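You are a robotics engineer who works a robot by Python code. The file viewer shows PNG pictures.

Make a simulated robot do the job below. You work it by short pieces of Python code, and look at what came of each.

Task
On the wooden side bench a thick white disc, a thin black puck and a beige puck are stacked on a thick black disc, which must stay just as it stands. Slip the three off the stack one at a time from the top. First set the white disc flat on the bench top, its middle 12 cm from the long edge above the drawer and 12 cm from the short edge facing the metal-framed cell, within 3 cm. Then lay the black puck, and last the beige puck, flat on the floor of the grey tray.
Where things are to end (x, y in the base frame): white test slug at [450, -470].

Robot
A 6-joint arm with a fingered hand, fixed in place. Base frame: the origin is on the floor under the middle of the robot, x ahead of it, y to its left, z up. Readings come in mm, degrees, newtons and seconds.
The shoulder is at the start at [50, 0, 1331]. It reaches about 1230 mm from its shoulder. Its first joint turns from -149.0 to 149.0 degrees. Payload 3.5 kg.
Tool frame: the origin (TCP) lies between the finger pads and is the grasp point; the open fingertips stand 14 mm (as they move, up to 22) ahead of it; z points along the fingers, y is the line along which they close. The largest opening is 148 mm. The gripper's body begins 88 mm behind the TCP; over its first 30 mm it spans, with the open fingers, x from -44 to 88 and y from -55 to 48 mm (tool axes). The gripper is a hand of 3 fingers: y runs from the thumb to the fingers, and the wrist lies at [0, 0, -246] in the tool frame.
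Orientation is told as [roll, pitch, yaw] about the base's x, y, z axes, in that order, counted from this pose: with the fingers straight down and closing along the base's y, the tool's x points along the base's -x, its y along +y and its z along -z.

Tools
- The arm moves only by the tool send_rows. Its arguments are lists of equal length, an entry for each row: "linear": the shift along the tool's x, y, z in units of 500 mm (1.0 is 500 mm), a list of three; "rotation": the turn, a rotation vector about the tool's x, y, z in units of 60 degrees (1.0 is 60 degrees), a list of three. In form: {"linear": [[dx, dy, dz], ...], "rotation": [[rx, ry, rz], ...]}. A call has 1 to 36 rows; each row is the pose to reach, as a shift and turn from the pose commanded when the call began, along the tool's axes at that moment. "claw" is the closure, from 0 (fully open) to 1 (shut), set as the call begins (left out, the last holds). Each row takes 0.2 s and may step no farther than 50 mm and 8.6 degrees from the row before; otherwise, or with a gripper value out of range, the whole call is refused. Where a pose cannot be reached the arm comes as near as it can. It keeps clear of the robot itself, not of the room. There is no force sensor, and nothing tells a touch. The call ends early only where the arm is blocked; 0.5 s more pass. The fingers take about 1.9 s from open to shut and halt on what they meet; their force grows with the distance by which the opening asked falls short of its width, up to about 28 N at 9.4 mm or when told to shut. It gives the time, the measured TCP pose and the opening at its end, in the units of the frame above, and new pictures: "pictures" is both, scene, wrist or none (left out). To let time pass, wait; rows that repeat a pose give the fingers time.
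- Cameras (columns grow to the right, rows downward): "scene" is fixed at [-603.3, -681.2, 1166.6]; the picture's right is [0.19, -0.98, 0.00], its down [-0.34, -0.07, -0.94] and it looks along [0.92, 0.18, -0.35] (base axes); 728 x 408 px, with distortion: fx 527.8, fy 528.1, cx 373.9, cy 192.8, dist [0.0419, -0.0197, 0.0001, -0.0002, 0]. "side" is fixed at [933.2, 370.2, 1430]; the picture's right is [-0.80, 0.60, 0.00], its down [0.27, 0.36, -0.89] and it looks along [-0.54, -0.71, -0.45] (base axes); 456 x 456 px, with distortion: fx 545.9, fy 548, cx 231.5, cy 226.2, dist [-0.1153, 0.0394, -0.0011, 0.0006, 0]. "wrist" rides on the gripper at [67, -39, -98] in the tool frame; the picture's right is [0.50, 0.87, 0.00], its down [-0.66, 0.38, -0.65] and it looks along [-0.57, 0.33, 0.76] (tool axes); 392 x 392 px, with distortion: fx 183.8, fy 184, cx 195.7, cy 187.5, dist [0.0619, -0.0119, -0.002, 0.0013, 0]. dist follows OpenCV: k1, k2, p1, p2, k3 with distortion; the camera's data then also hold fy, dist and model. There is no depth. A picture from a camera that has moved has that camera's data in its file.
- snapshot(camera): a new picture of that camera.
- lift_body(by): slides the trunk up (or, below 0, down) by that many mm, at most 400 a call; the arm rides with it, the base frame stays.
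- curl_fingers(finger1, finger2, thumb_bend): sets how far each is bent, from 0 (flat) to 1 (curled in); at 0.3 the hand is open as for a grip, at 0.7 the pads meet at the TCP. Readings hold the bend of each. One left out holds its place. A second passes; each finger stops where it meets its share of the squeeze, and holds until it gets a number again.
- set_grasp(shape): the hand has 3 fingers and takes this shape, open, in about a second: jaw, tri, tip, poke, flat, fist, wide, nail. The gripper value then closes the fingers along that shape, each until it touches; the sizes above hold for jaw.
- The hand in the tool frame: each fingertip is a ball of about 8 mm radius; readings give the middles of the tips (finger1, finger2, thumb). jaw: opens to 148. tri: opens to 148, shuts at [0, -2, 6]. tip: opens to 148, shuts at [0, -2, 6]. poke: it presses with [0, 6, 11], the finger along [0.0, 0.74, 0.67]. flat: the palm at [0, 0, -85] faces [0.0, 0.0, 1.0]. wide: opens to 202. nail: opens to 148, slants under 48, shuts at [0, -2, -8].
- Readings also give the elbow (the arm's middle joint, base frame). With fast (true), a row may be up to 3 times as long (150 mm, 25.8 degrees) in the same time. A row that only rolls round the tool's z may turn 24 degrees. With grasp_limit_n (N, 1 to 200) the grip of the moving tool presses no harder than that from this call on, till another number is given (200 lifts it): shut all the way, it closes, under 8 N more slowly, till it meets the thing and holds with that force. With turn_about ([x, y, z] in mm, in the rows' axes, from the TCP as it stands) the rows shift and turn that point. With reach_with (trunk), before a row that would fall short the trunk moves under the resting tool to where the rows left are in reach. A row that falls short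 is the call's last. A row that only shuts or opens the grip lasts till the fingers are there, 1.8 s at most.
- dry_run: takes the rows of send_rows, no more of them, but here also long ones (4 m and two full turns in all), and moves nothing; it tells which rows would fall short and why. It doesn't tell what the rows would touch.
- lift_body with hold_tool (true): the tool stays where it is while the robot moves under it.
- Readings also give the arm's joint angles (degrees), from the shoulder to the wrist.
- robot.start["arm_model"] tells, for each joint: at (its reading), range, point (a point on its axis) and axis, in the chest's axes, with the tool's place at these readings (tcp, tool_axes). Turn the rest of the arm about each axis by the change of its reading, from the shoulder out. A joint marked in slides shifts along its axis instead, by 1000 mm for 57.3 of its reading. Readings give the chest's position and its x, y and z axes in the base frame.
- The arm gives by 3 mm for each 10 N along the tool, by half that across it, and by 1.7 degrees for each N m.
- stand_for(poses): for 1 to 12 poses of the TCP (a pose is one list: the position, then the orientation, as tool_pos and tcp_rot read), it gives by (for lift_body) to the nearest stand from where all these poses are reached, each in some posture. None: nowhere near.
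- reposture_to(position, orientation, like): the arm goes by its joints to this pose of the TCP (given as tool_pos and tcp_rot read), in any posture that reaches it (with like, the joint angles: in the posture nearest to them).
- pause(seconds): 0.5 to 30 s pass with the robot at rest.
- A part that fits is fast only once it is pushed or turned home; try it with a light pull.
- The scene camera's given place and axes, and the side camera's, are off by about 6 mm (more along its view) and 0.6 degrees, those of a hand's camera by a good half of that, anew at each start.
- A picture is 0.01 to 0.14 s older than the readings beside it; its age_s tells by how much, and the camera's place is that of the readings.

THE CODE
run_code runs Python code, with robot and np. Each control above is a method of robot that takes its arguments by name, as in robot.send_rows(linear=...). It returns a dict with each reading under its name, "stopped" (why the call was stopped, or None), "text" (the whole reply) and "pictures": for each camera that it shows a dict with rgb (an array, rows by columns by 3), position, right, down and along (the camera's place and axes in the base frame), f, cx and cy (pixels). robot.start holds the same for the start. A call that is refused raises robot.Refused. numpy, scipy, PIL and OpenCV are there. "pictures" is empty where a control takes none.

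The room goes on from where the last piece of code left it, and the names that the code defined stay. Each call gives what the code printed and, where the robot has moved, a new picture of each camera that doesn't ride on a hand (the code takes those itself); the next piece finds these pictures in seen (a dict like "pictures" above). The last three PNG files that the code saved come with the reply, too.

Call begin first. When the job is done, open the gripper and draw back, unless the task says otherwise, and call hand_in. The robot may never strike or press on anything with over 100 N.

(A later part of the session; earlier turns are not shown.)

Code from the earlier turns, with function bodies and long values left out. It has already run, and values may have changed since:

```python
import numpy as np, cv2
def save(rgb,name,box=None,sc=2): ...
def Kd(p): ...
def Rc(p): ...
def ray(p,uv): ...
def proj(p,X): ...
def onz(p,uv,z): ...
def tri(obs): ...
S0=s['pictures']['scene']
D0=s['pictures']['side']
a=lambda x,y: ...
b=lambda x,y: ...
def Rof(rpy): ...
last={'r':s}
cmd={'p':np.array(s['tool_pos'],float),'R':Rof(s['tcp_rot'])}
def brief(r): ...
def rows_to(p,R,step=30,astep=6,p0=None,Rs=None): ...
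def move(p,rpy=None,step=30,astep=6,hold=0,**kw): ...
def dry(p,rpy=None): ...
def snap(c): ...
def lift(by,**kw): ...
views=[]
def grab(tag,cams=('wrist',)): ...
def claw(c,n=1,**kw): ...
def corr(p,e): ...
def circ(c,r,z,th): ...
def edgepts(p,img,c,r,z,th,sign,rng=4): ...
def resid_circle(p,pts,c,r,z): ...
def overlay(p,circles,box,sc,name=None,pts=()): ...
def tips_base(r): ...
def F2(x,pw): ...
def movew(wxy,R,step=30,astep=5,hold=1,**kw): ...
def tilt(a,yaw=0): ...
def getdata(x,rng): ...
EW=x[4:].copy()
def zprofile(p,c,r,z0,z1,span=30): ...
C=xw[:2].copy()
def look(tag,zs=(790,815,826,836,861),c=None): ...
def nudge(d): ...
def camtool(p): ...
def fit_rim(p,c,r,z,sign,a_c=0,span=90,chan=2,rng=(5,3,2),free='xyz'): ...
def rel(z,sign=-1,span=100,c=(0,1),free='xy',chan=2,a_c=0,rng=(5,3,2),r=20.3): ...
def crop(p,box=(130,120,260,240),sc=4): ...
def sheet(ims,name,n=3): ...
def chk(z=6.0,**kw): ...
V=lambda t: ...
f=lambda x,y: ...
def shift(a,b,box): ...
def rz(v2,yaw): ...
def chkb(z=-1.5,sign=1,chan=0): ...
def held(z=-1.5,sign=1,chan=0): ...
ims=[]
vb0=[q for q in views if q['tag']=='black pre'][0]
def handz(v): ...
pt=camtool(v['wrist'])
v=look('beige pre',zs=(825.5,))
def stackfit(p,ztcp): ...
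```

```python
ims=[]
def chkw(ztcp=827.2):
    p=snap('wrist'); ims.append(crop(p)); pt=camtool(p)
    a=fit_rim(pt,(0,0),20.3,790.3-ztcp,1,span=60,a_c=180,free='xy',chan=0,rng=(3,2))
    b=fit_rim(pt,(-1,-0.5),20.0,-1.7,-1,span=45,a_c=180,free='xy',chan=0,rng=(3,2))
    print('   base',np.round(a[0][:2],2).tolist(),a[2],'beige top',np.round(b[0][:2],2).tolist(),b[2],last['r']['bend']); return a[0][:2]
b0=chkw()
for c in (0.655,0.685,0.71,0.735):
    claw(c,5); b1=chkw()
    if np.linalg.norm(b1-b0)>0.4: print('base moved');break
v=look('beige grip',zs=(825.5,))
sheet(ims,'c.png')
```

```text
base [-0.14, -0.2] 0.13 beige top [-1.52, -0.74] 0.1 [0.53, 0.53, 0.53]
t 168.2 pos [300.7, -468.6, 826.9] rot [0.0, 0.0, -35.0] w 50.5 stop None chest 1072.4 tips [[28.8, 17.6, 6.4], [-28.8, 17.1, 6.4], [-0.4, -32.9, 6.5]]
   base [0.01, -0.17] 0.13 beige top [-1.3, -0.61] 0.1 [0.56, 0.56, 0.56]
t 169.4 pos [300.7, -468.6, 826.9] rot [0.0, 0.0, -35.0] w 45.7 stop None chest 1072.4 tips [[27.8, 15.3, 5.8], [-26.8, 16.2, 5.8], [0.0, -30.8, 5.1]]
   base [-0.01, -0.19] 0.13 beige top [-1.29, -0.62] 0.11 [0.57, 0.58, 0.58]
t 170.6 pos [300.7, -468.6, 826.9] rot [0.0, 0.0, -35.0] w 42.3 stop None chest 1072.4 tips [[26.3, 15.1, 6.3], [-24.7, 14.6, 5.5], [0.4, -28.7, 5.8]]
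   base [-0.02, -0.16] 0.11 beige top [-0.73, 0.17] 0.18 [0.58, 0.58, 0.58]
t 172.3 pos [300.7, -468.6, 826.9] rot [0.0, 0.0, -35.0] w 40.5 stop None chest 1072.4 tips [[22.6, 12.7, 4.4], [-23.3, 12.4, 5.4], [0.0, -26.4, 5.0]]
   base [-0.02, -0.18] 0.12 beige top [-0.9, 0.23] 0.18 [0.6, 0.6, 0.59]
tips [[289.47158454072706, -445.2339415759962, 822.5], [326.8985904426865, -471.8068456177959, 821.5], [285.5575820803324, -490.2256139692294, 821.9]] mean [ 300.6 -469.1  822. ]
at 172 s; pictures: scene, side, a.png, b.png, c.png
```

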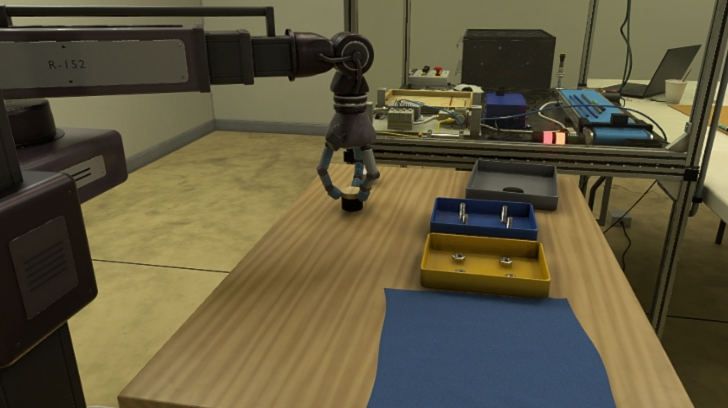

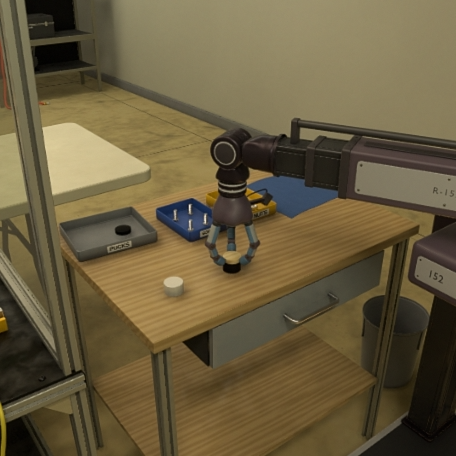

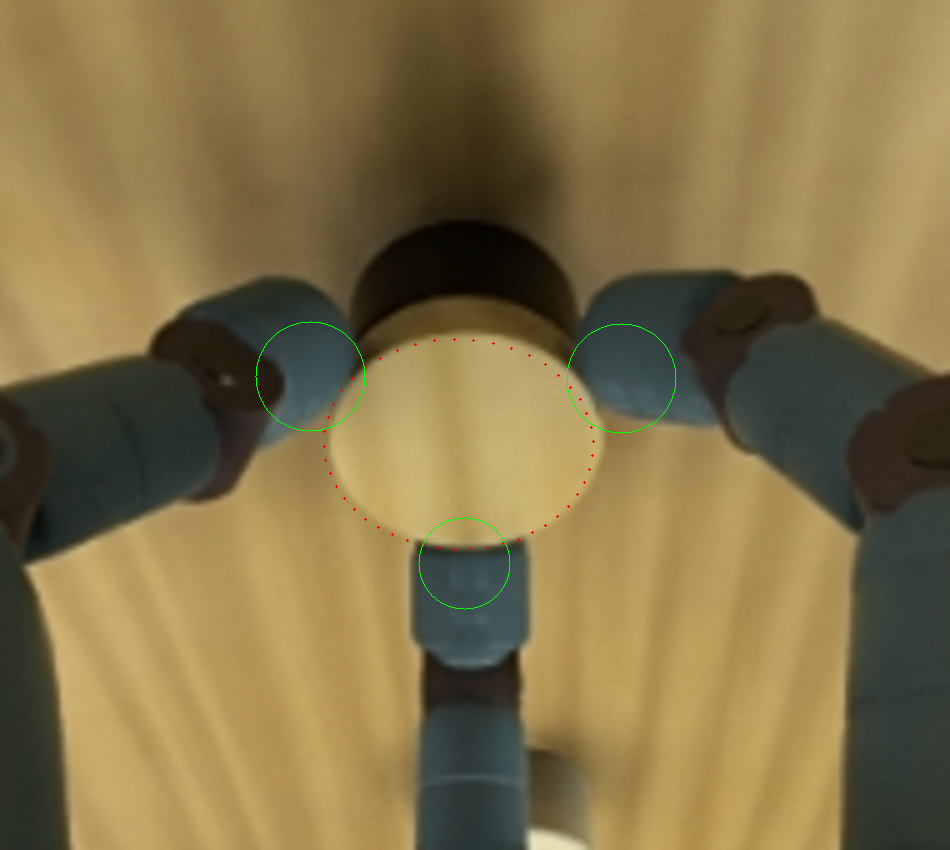

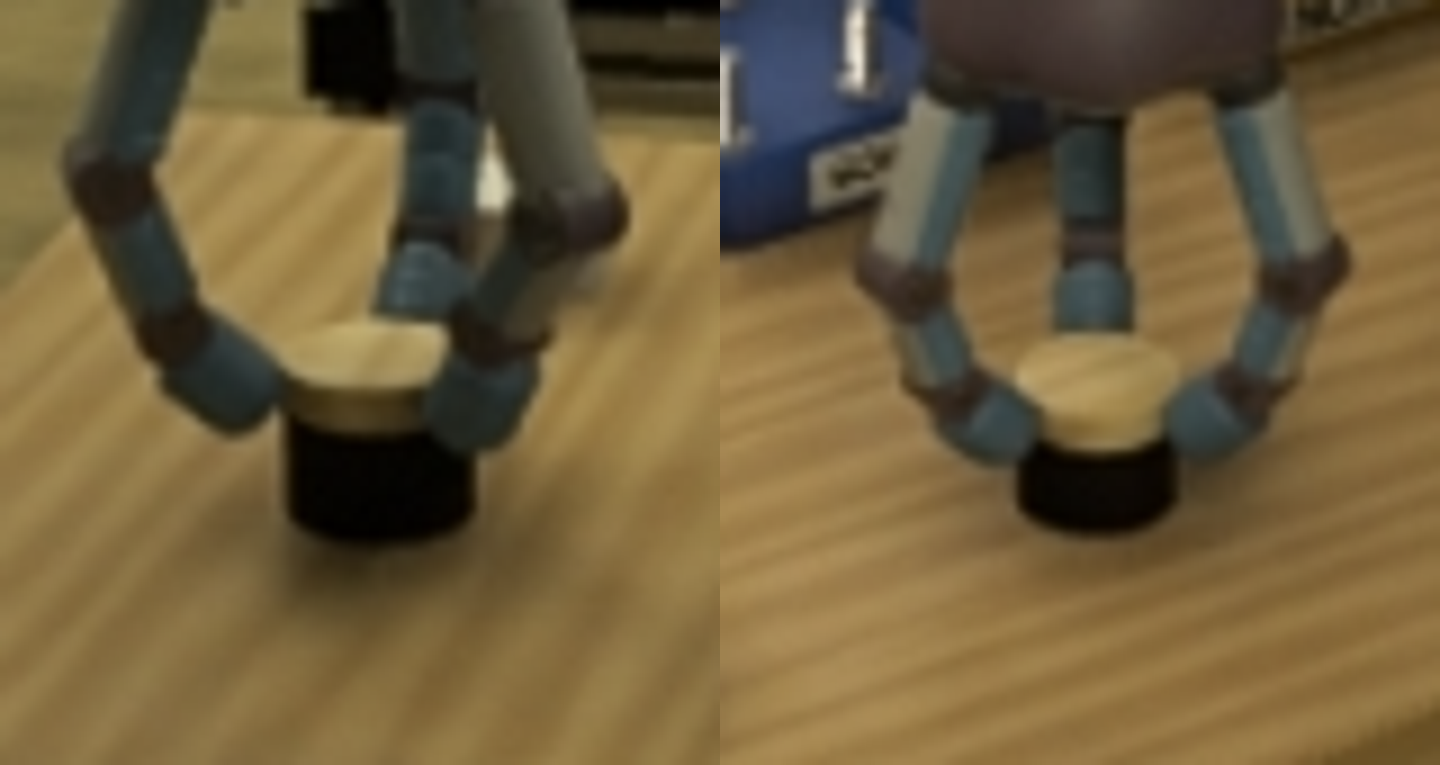

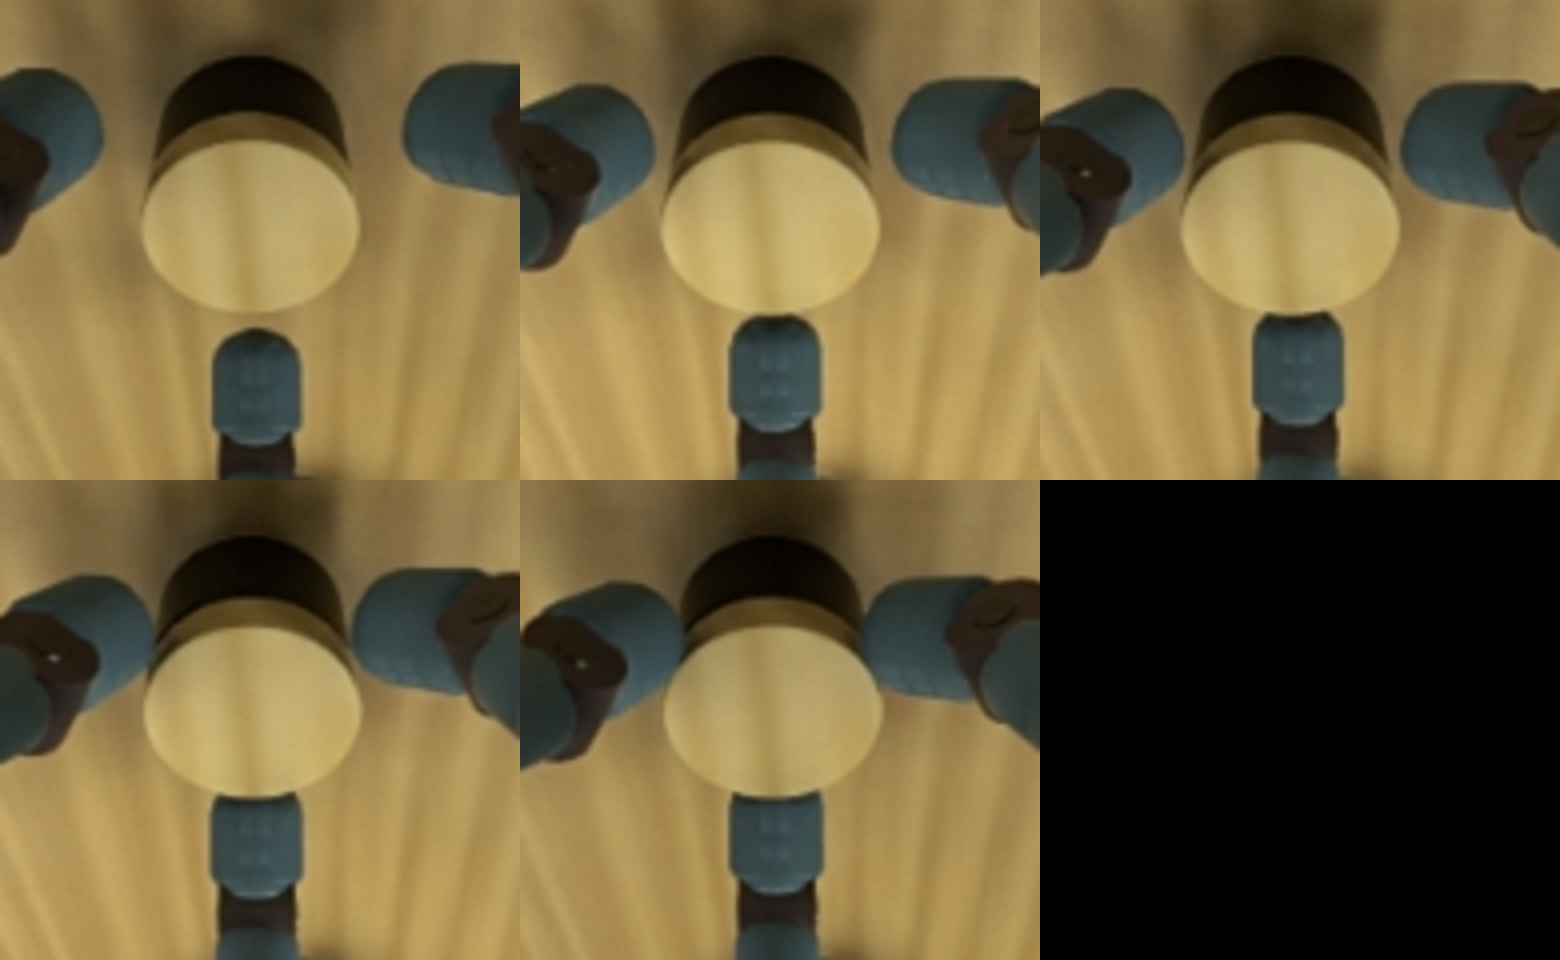

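```python
ims=[]
lift(4); chkw(831.2)
claw(0.76,5); chkw(831.2)
last['r']=robot.pause(seconds=3); chkw(831.2)
v=look('beige up4',zs=(829.5,))
sheet(ims,'c.png')
```

```text
t 173.0 pos [300.2, -468.2, 831.5] rot [0.0, 0.0, -35.0] w 40.5 stop None chest 1076.3 tips [[22.6, 12.7, 4.4], [-23.3, 12.4, 5.4], [0.0, -26.4, 5.0]]
   base [-0.0, -0.14] 0.12 beige top [-1.02, -0.17] 0.14 [0.6, 0.6, 0.59]
t 174.4 pos [300.2, -468.2, 831.4] rot [0.0, 0.0, -35.0] w 39.5 stop None chest 1076.2 tips [[22.1, 11.9, 5.9], [-22.3, 12.8, 5.0], [0.1, -25.7, 4.8]]
   base [-0.01, -0.13] 0.12 beige top [-0.75, 0.15] 0.18 [0.61, 0.61, 0.59]
   base [-0.0, -0.15] 0.11 beige top [-0.66, -0.16] 0.17 [0.61, 0.61, 0.59]
tips [[288.82229941379074, -445.7760514296029, 825.5], [325.7088689729379, -470.5056083637292, 826.4], [285.27717038134926, -489.194849894592, 826.6]] mean [ 299.9 -468.5  826.2]
at 177 s; pictures: scene, side, a.png, b.png, c.png
```

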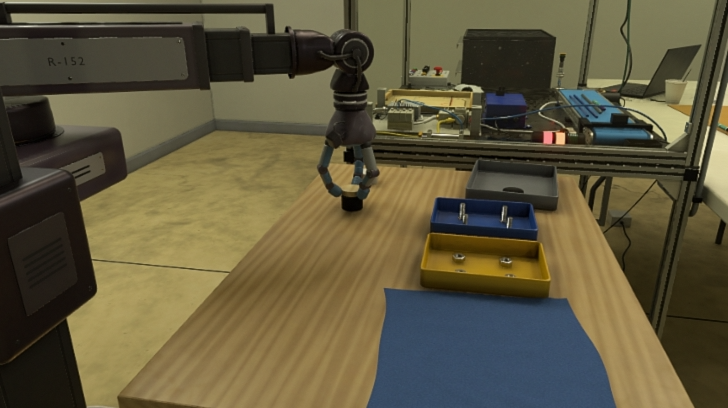

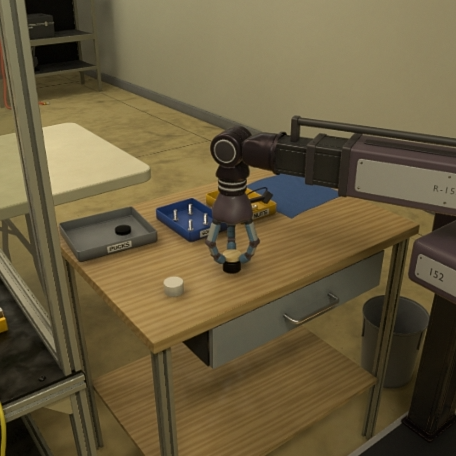

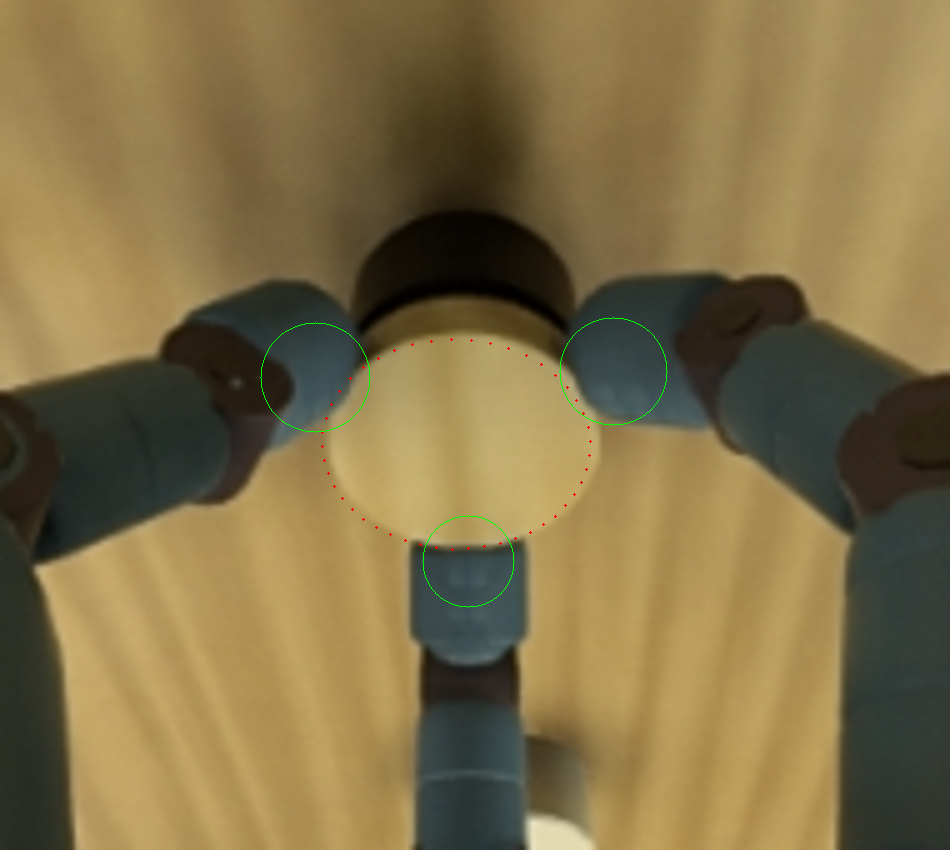

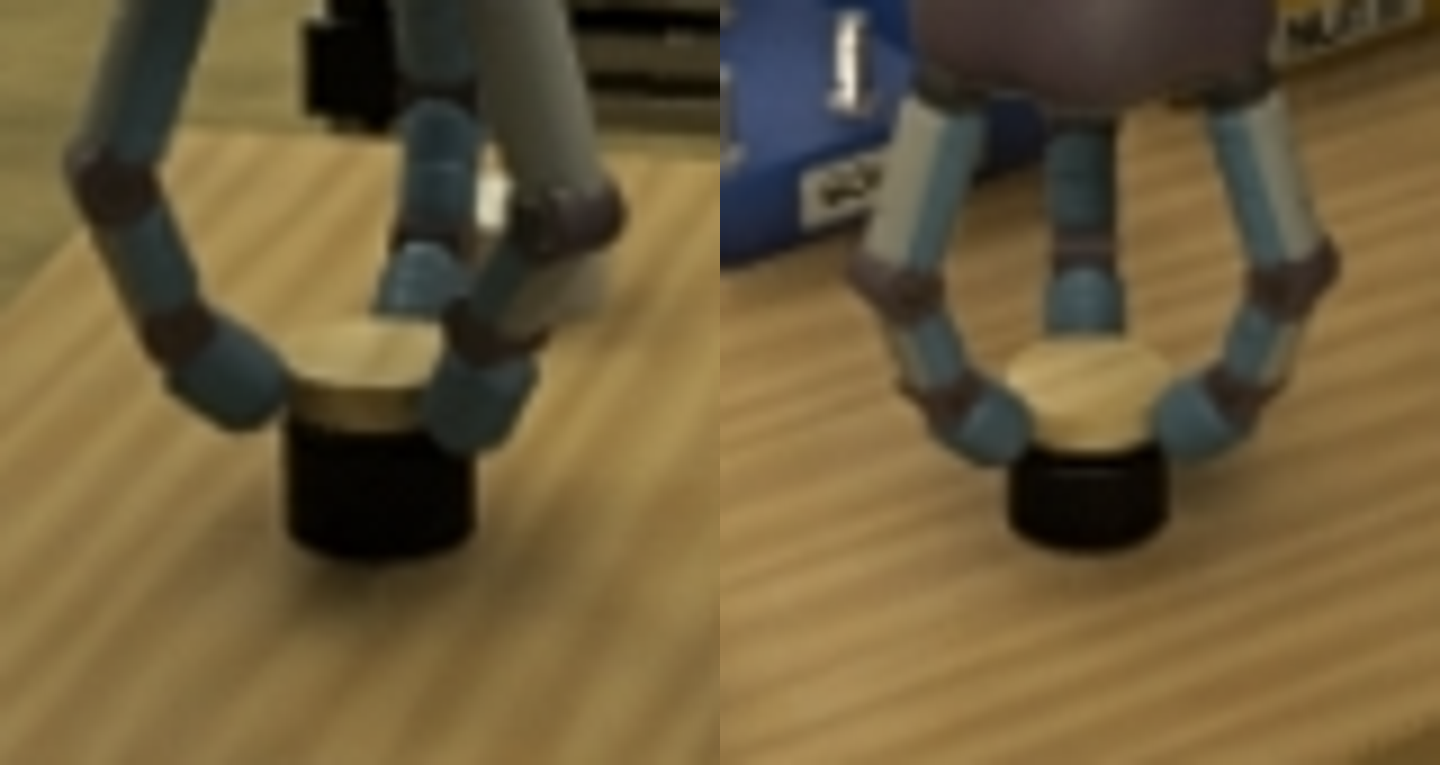

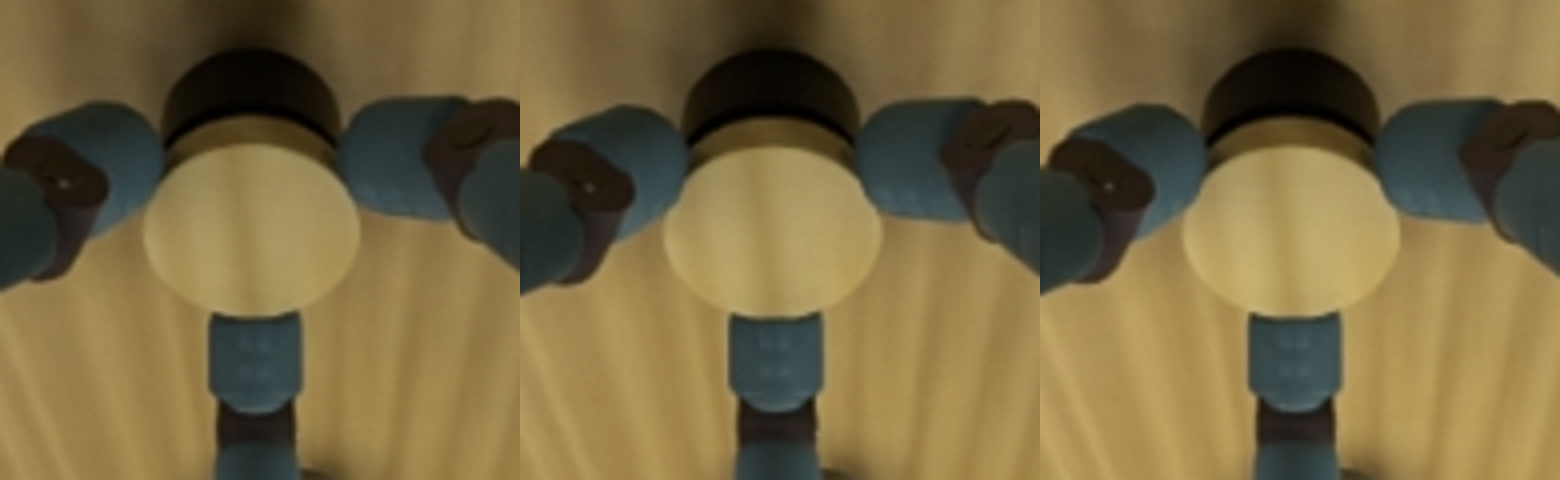

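```python
ims=[]
def heldw():
    p=snap('wrist'); ims.append(crop(p))
    try: print('   ',last['r']['bend'],fit_rim(camtool(p),(-0.7,0),20.0,-1.7,-1,span=45,a_c=180,free='xy',chan=0,rng=(2,2)))
    except Exception as e: print(e)
    return last['r']['width']>35
lift(848-cmd['p'][2]); ok=heldw(); z=cmd['p'][2]
for xy in ((345,-535),(440,-630),(477,-775)):
    if not ok: break
    move([xy[0],xy[1],z],step=10,hold=1); ok=heldw()
sheet(ims,'a.png',2)
v=grab('beige over tray',('wrist','scene','side')); save(v['wrist']['rgb'],'b.png',None,2.5)
```

```text
t 178.3 pos [298.8, -469.8, 849.4] rot [0.0, 0.0, -35.0] w 39.4 stop None chest 1094.3 tips [[22.1, 11.9, 5.9], [-22.3, 12.8, 5.0], [0.1, -25.7, 4.8]]
    [0.61, 0.61, 0.59] (array([-0.6, -0.1, -1.7, 20. ]), 31, 0.19)
t 180.5 pos [346.1, -535.7, 848.4] rot [0.0, 0.1, -35.0] w 39.3 stop None chest 1094.0 tips [[22.1, 11.9, 5.9], [-22.3, 12.8, 5.0], [0.1, -25.7, 4.8]]
    [0.61, 0.61, 0.59] (array([-0.7, -0.1, -1.7, 20. ]), 31, 0.18)
t 183.7 pos [442.3, -632.1, 848.8] rot [0.0, 0.1, -35.0] w 39.1 stop None chest 1094.0 tips [[21.6, 12.6, 4.7], [-22.3, 12.8, 5.0], [0.1, -25.7, 4.8]]
    [0.61, 0.61, 0.59] (array([-0.7,  0.1, -1.7, 20. ]), 31, 0.21)
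t 187.1 pos [478.4, -776.8, 848.4] rot [0.0, 0.1, -35.0] w 39.1 stop None chest 1094.0 tips [[21.6, 12.6, 4.7], [-22.3, 12.8, 5.0], [0.1, -25.7, 4.8]]
    [0.61, 0.61, 0.59] (array([-0.8,  0.2, -1.7, 20. ]), 31, 0.17)
at 187 s; pictures: scene, side, a.png, b.png
```

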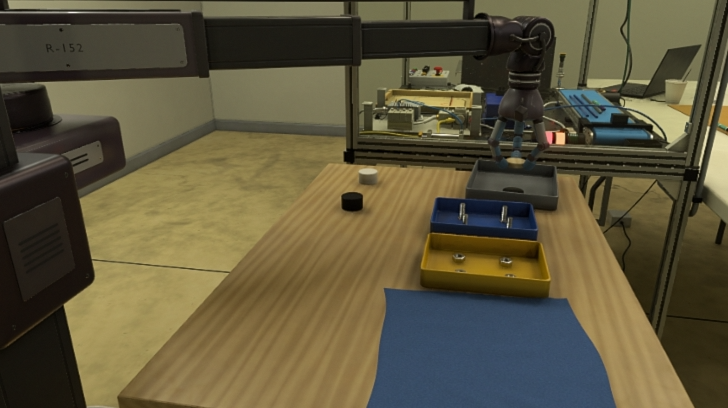

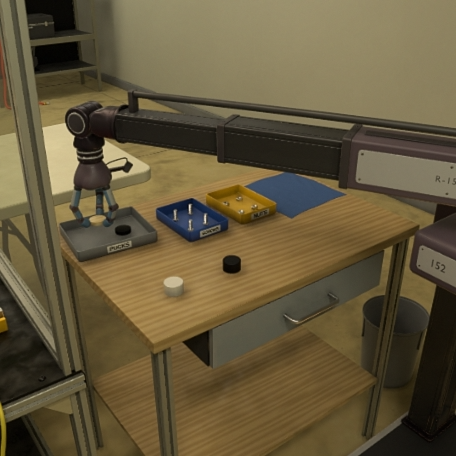

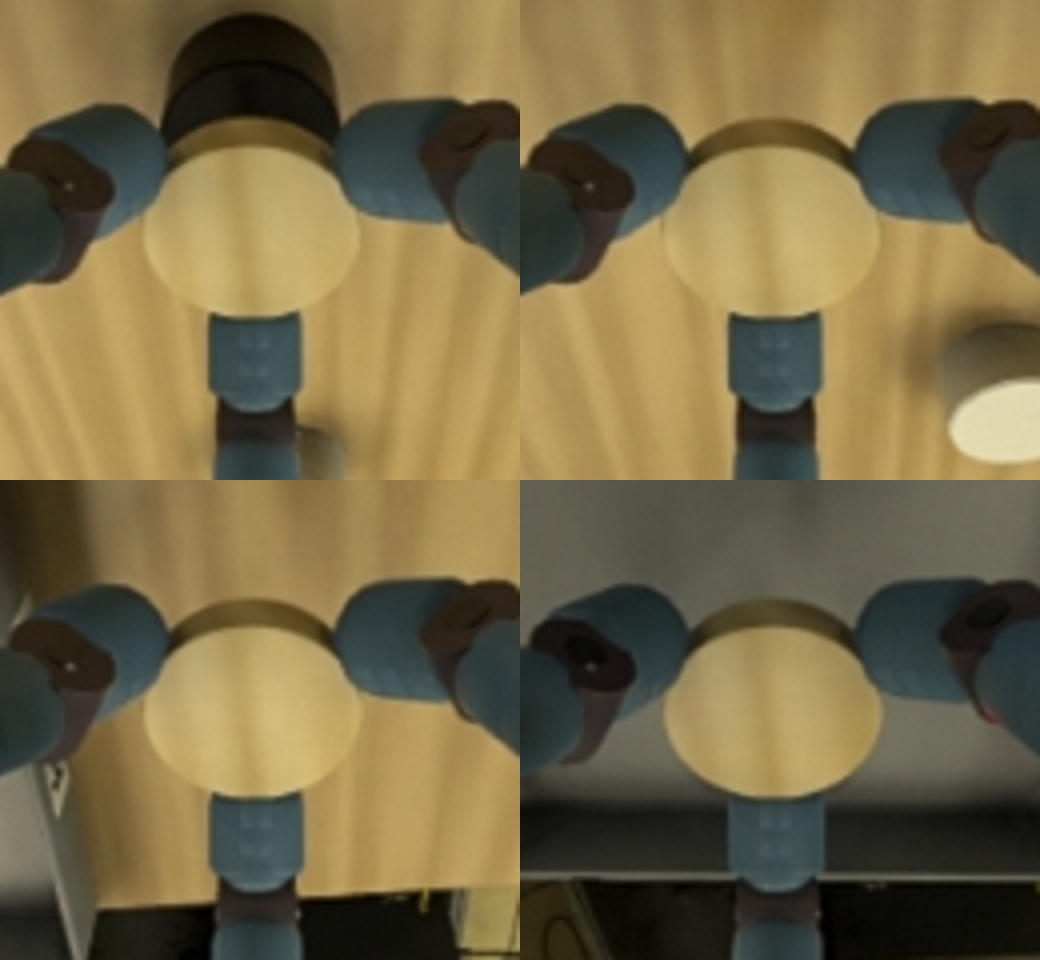

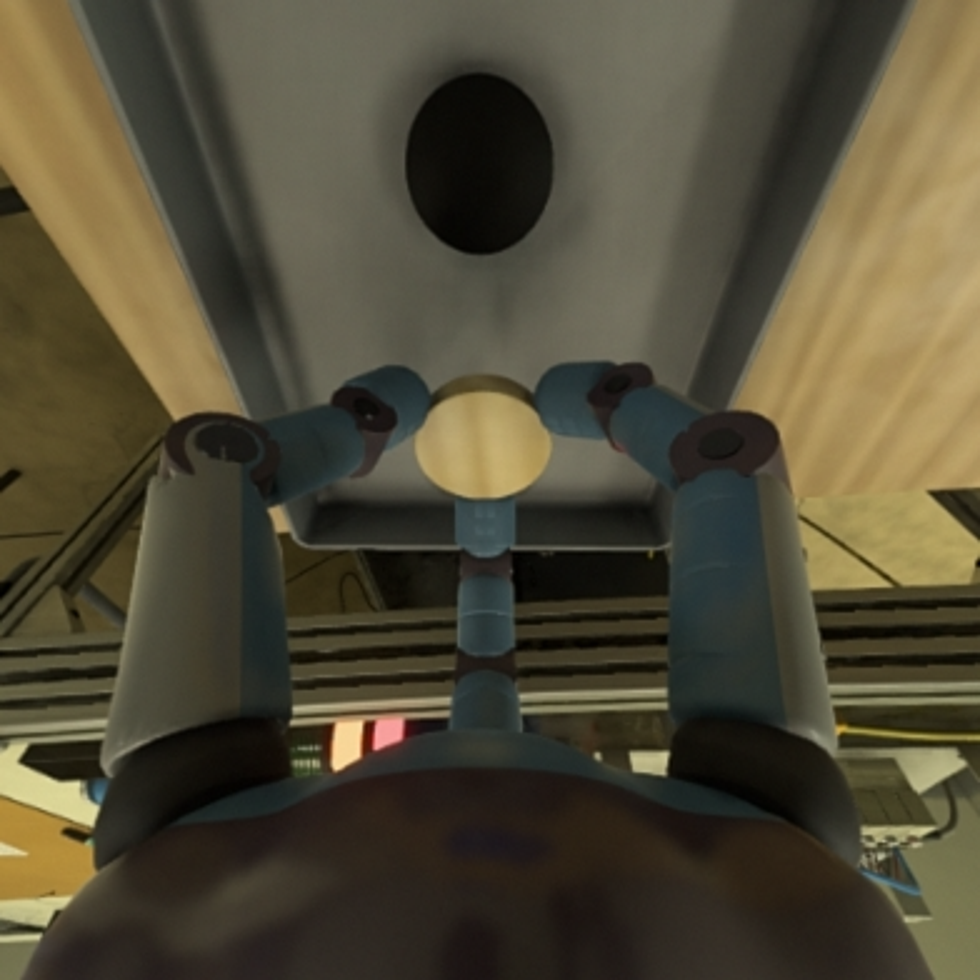

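```python
print('far rim',onz(corr(v['wrist'],EW),(530/2.5,548/2.5),820))
ims=[]
lift(-30); heldw()
r=last['r']; zt=(r['tool_pos'][2]+r['chest position'][2]-245.4)/2; print(zt)
lift(round(809.3-zt,1)); heldw()
for c in (0.735,0.705,0.66):
    claw(c,4); heldw()
lift(70)
sheet(ims,'a.png')
v=grab('beige placed',('wrist','scene','side')); save(v['wrist']['rgb'],'b.png',None,2.5)
```

```text
far rim [ 560.9 -760.7  820. ]
t 188.2 pos [476.7, -776.7, 819.1] rot [0.0, 0.0, -35.0] w 38.9 stop None chest 1064.4 tips [[21.6, 12.6, 4.7], [-22.3, 12.8, 5.0], [0.1, -25.7, 4.8]]
    [0.61, 0.6, 0.6] (array([-0.5,  0.6, -1.7, 20. ]), 31, 0.17)
819.05
t 189.0 pos [476.8, -774.9, 807.9] rot [0.0, 0.0, -35.0] w 39.0 stop None chest 1054.1 tips [[21.6, 12.6, 4.7], [-22.3, 12.8, 5.0], [0.1, -25.7, 4.8]]
    [0.61, 0.6, 0.6] (array([-0.9,  0.8, -1.7, 20. ]), 31, 0.14)
t 189.9 pos [476.5, -775.1, 808.1] rot [0.0, 0.0, -35.0] w 39.7 stop None chest 1054.2 tips [[23.4, 14.2, 5.5], [-23.3, 14.3, 6.1], [-0.6, -27.6, 5.9]]
    [0.6, 0.6, 0.59] (array([-1.1,  0.1, -1.7, 20. ]), 31, 0.16)
t 191.4 pos [476.9, -775.1, 808.0] rot [0.0, -0.1, -35.0] w 42.3 stop None chest 1054.2 tips [[23.7, 14.8, 5.0], [-25.3, 13.6, 6.3], [-0.4, -27.2, 6.1]]
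    [0.59, 0.59, 0.59] (array([-1.1,  0.6, -1.7, 20. ]), 31, 0.16)
t 192.5 pos [476.7, -775.1, 807.9] rot [0.0, 0.1, -35.0] w 51.4 stop None chest 1054.2 tips [[26.2, 14.8, 5.1], [-28.0, 17.1, 4.9], [-0.1, -31.4, 4.6]]
    [0.57, 0.57, 0.56] (array([-2.3, -0.5, -1.7, 20. ]), 31, 0.06)
t 193.8 pos [478.0, -775.8, 878.6] rot [0.0, 0.0, -35.0] w 49.9 stop None chest 1124.5 tips [[27.9, 16.6, 6.3], [-28.0, 16.1, 6.1], [-0.3, -32.1, 5.7]]
at 194 s; pictures: scene, side, a.png, b.png
```

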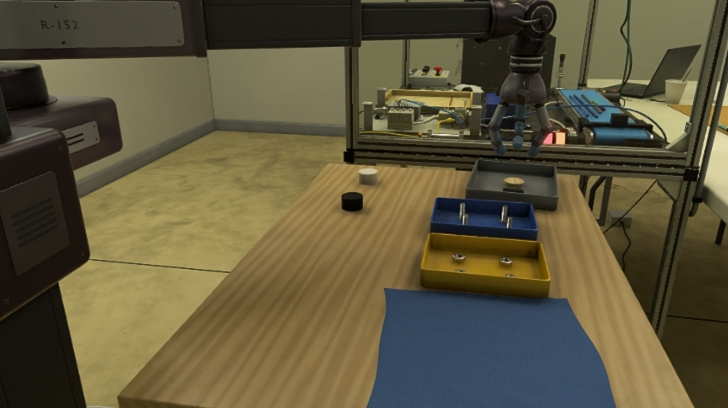

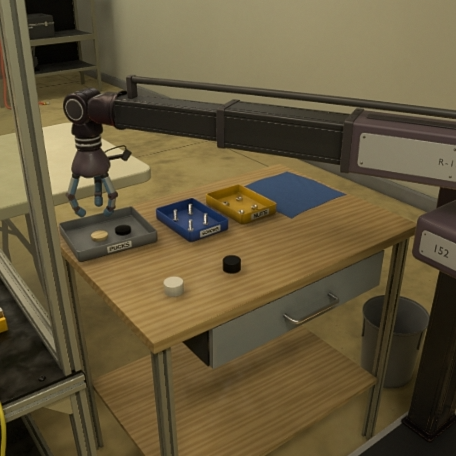

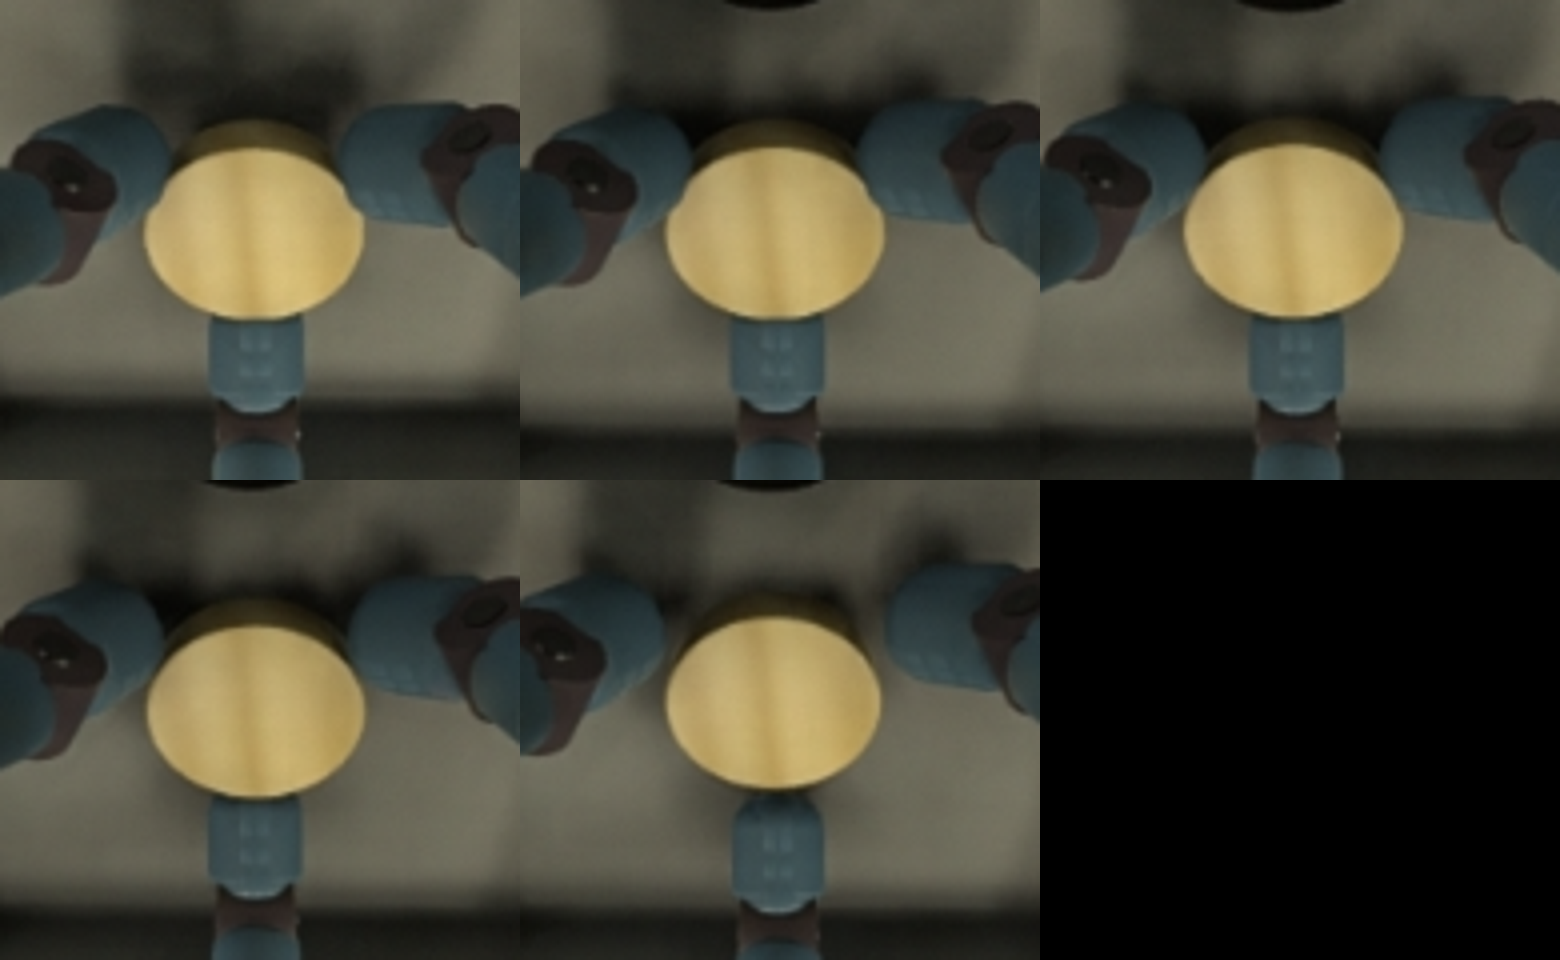

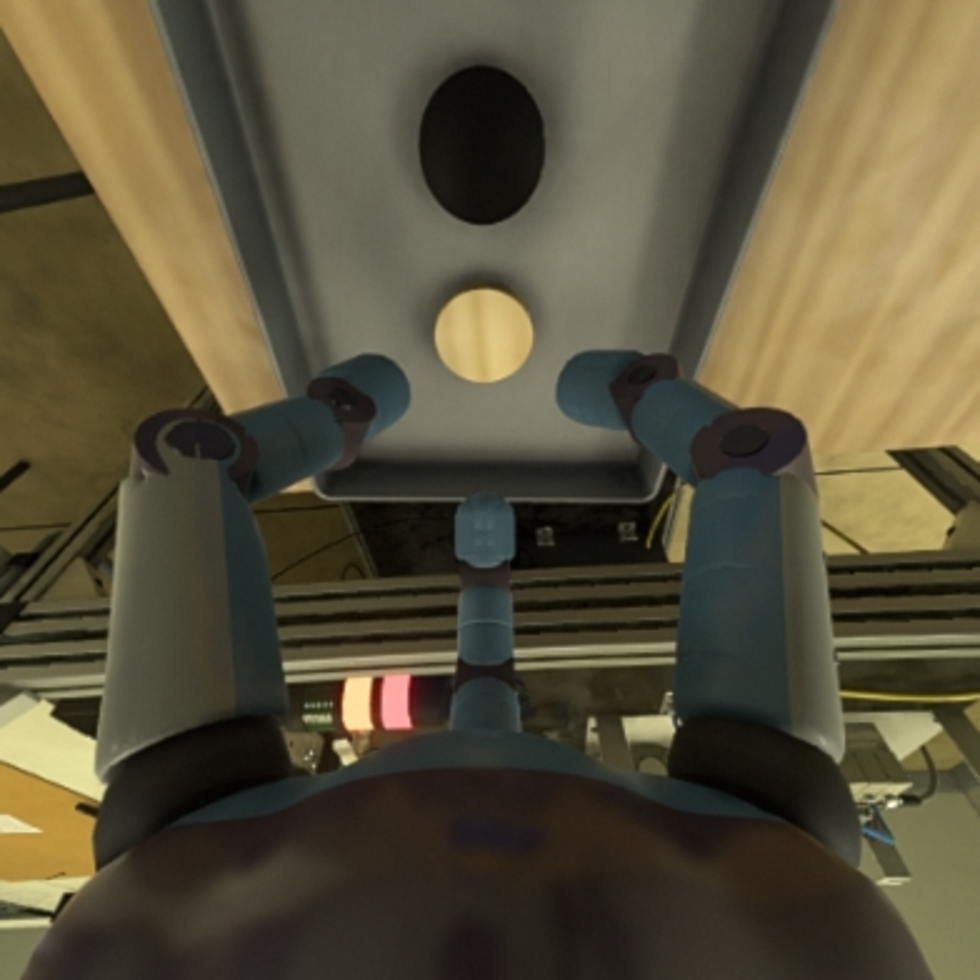

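```python
lift(70)
claw(0.0,3)
move([370,-470,cmd['p'][2]],[0,0,-120],astep=8,hold=1)
v=grab('final check',('wrist',)); p=corr(v['wrist'],EW)
zc=fit_rim(p,(450,-470),20.3,815.4,-1,span=100,free='xy'); print('white',zc)
print('base',fit_rim(p,C,20.3,815.4,1,span=100,free='xy',chan=0),'at start',C)
save(v['wrist']['rgb'],'a.png',None,2.5)
lift(130)
move([430,-450,cmd['p'][2]],[0,0,-60],astep=8,hold=1)
robot.pause(seconds=2)
v=grab('final',('wrist','scene','side'))
print('base in scene vs start (px)',shift(S0,v['scene'],(336,203,368,216)),'side',shift(D0,v['side'],(218,266,246,278)))
print('trays (px)',shift(S0,v['scene'],(460,192,565,215)),shift(S0,v['scene'],(425,195,545,240)),shift(S0,v['scene'],(415,232,555,300)))
save(v['scene']['rgb'],'b.png',(280,130,620,320),4)
save(v['side']['rgb'],'c.png',(40,150,440,400),3)
```

```text
t 195.1 pos [477.6, -776.0, 949.7] rot [0.0, 0.0, -35.0] w 49.9 stop None chest 1195.6 tips [[27.9, 16.6, 6.3], [-28.0, 16.1, 6.1], [-0.3, -32.1, 5.7]]
t 197.1 pos [477.6, -776.0, 949.2] rot [0.0, 0.0, -35.0] w 147.7 stop None chest 1195.1 tips [[70.8, 40.5, 6.0], [-71.4, 40.5, 6.1], [-0.4, -82.6, 6.3]]
t 199.9 pos [371.7, -472.9, 947.9] rot [0.0, -0.2, -120.1] w 147.7 stop None chest 1195.1 tips [[70.8, 40.5, 6.0], [-71.4, 40.5, 6.1], [-0.4, -82.6, 6.3]]
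white (array([ 450.2, -470.8,  815.4,   20.3]), 31, 0.1)
base (array([ 299.9, -470.8,  815.4,   20.3]), 31, 0.09) at start [ 299.1 -469.9]
t 201.8 pos [372.3, -473.3, 1077.8] rot [0.0, -0.2, -120.0] w 147.7 stop None chest 1325.0 tips [[70.8, 40.5, 6.0], [-71.4, 40.5, 6.1], [-0.4, -82.6, 6.3]]
t 203.8 pos [432.4, -453.2, 1077.8] rot [-0.1, 0.0, -59.7] w 147.7 stop None chest 1323.6 tips [[70.8, 40.5, 6.0], [-71.4, 40.5, 6.1], [-0.4, -82.6, 6.3]]
base in scene vs start (px) [-0.01, -0.11] side [-0.02, 0.03]
trays (px) [-0.02, -0.06] [-0.09, -0.0] [0.18, -0.05]
at 206 s; pictures: scene, side, a.png, b.png, c.png
```

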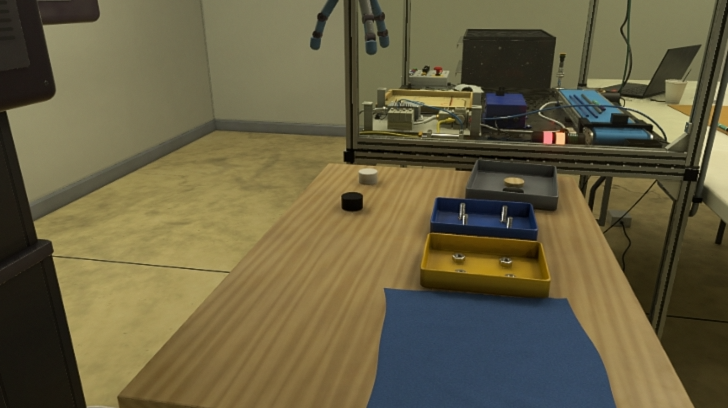

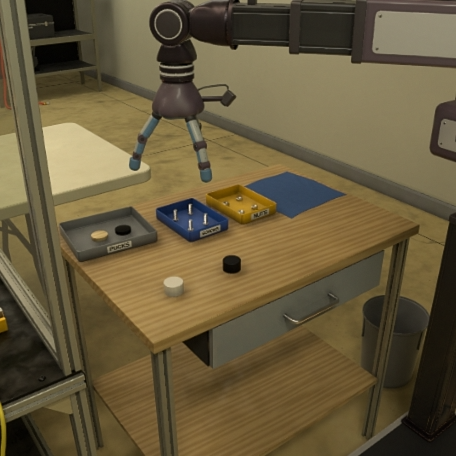

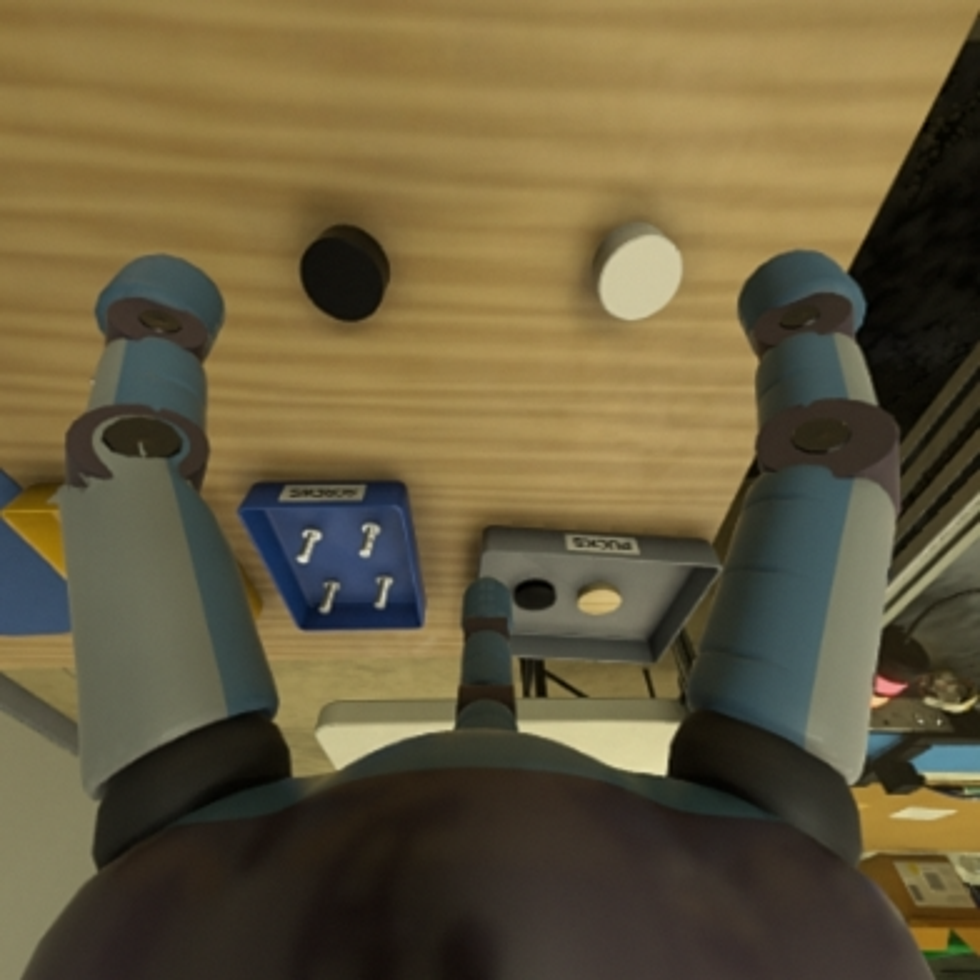

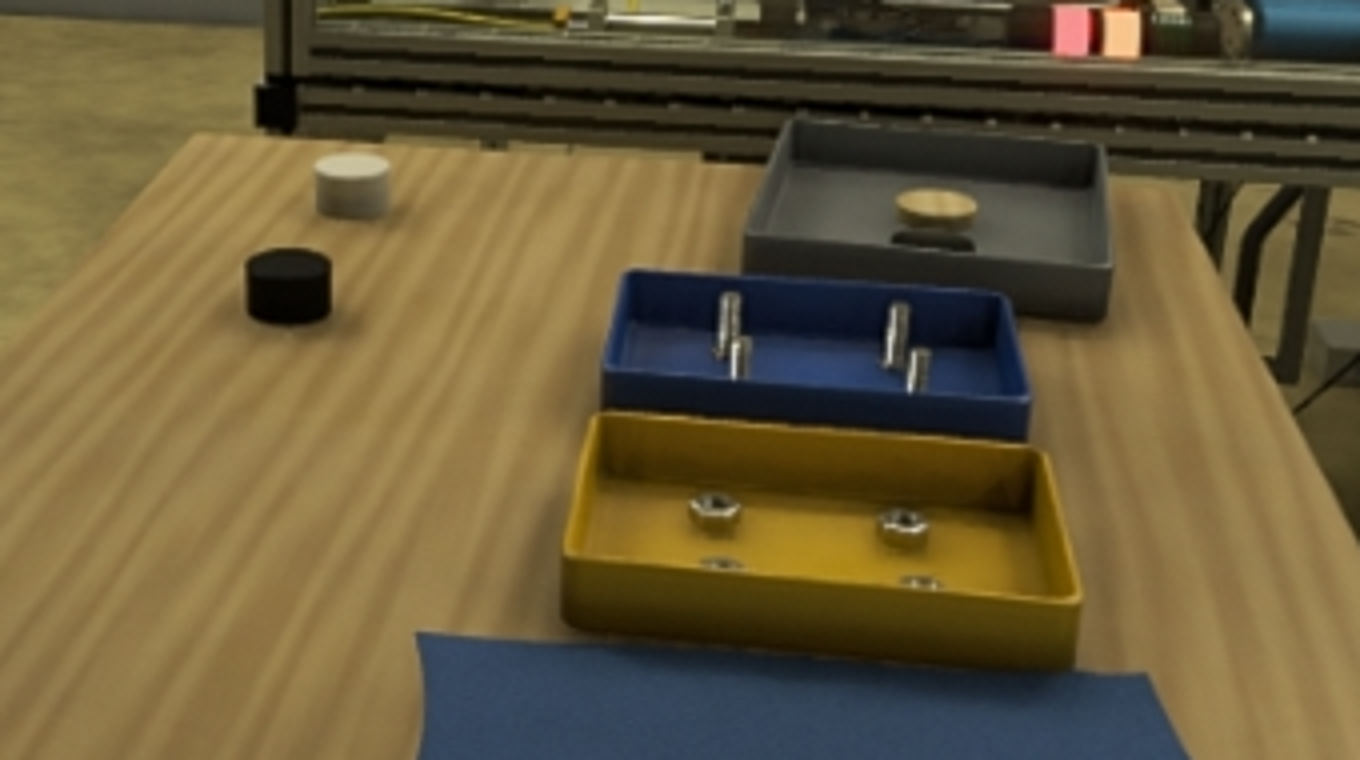

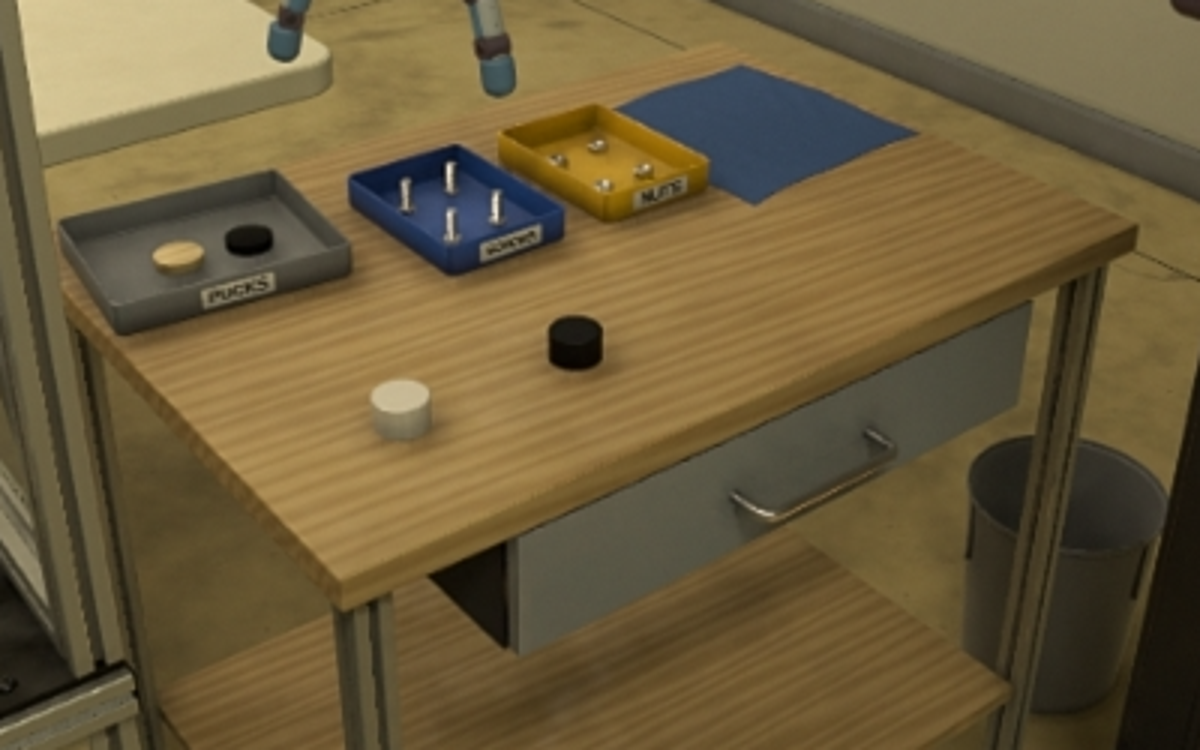

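Request:
hand_in()

```text
Handed in.
```

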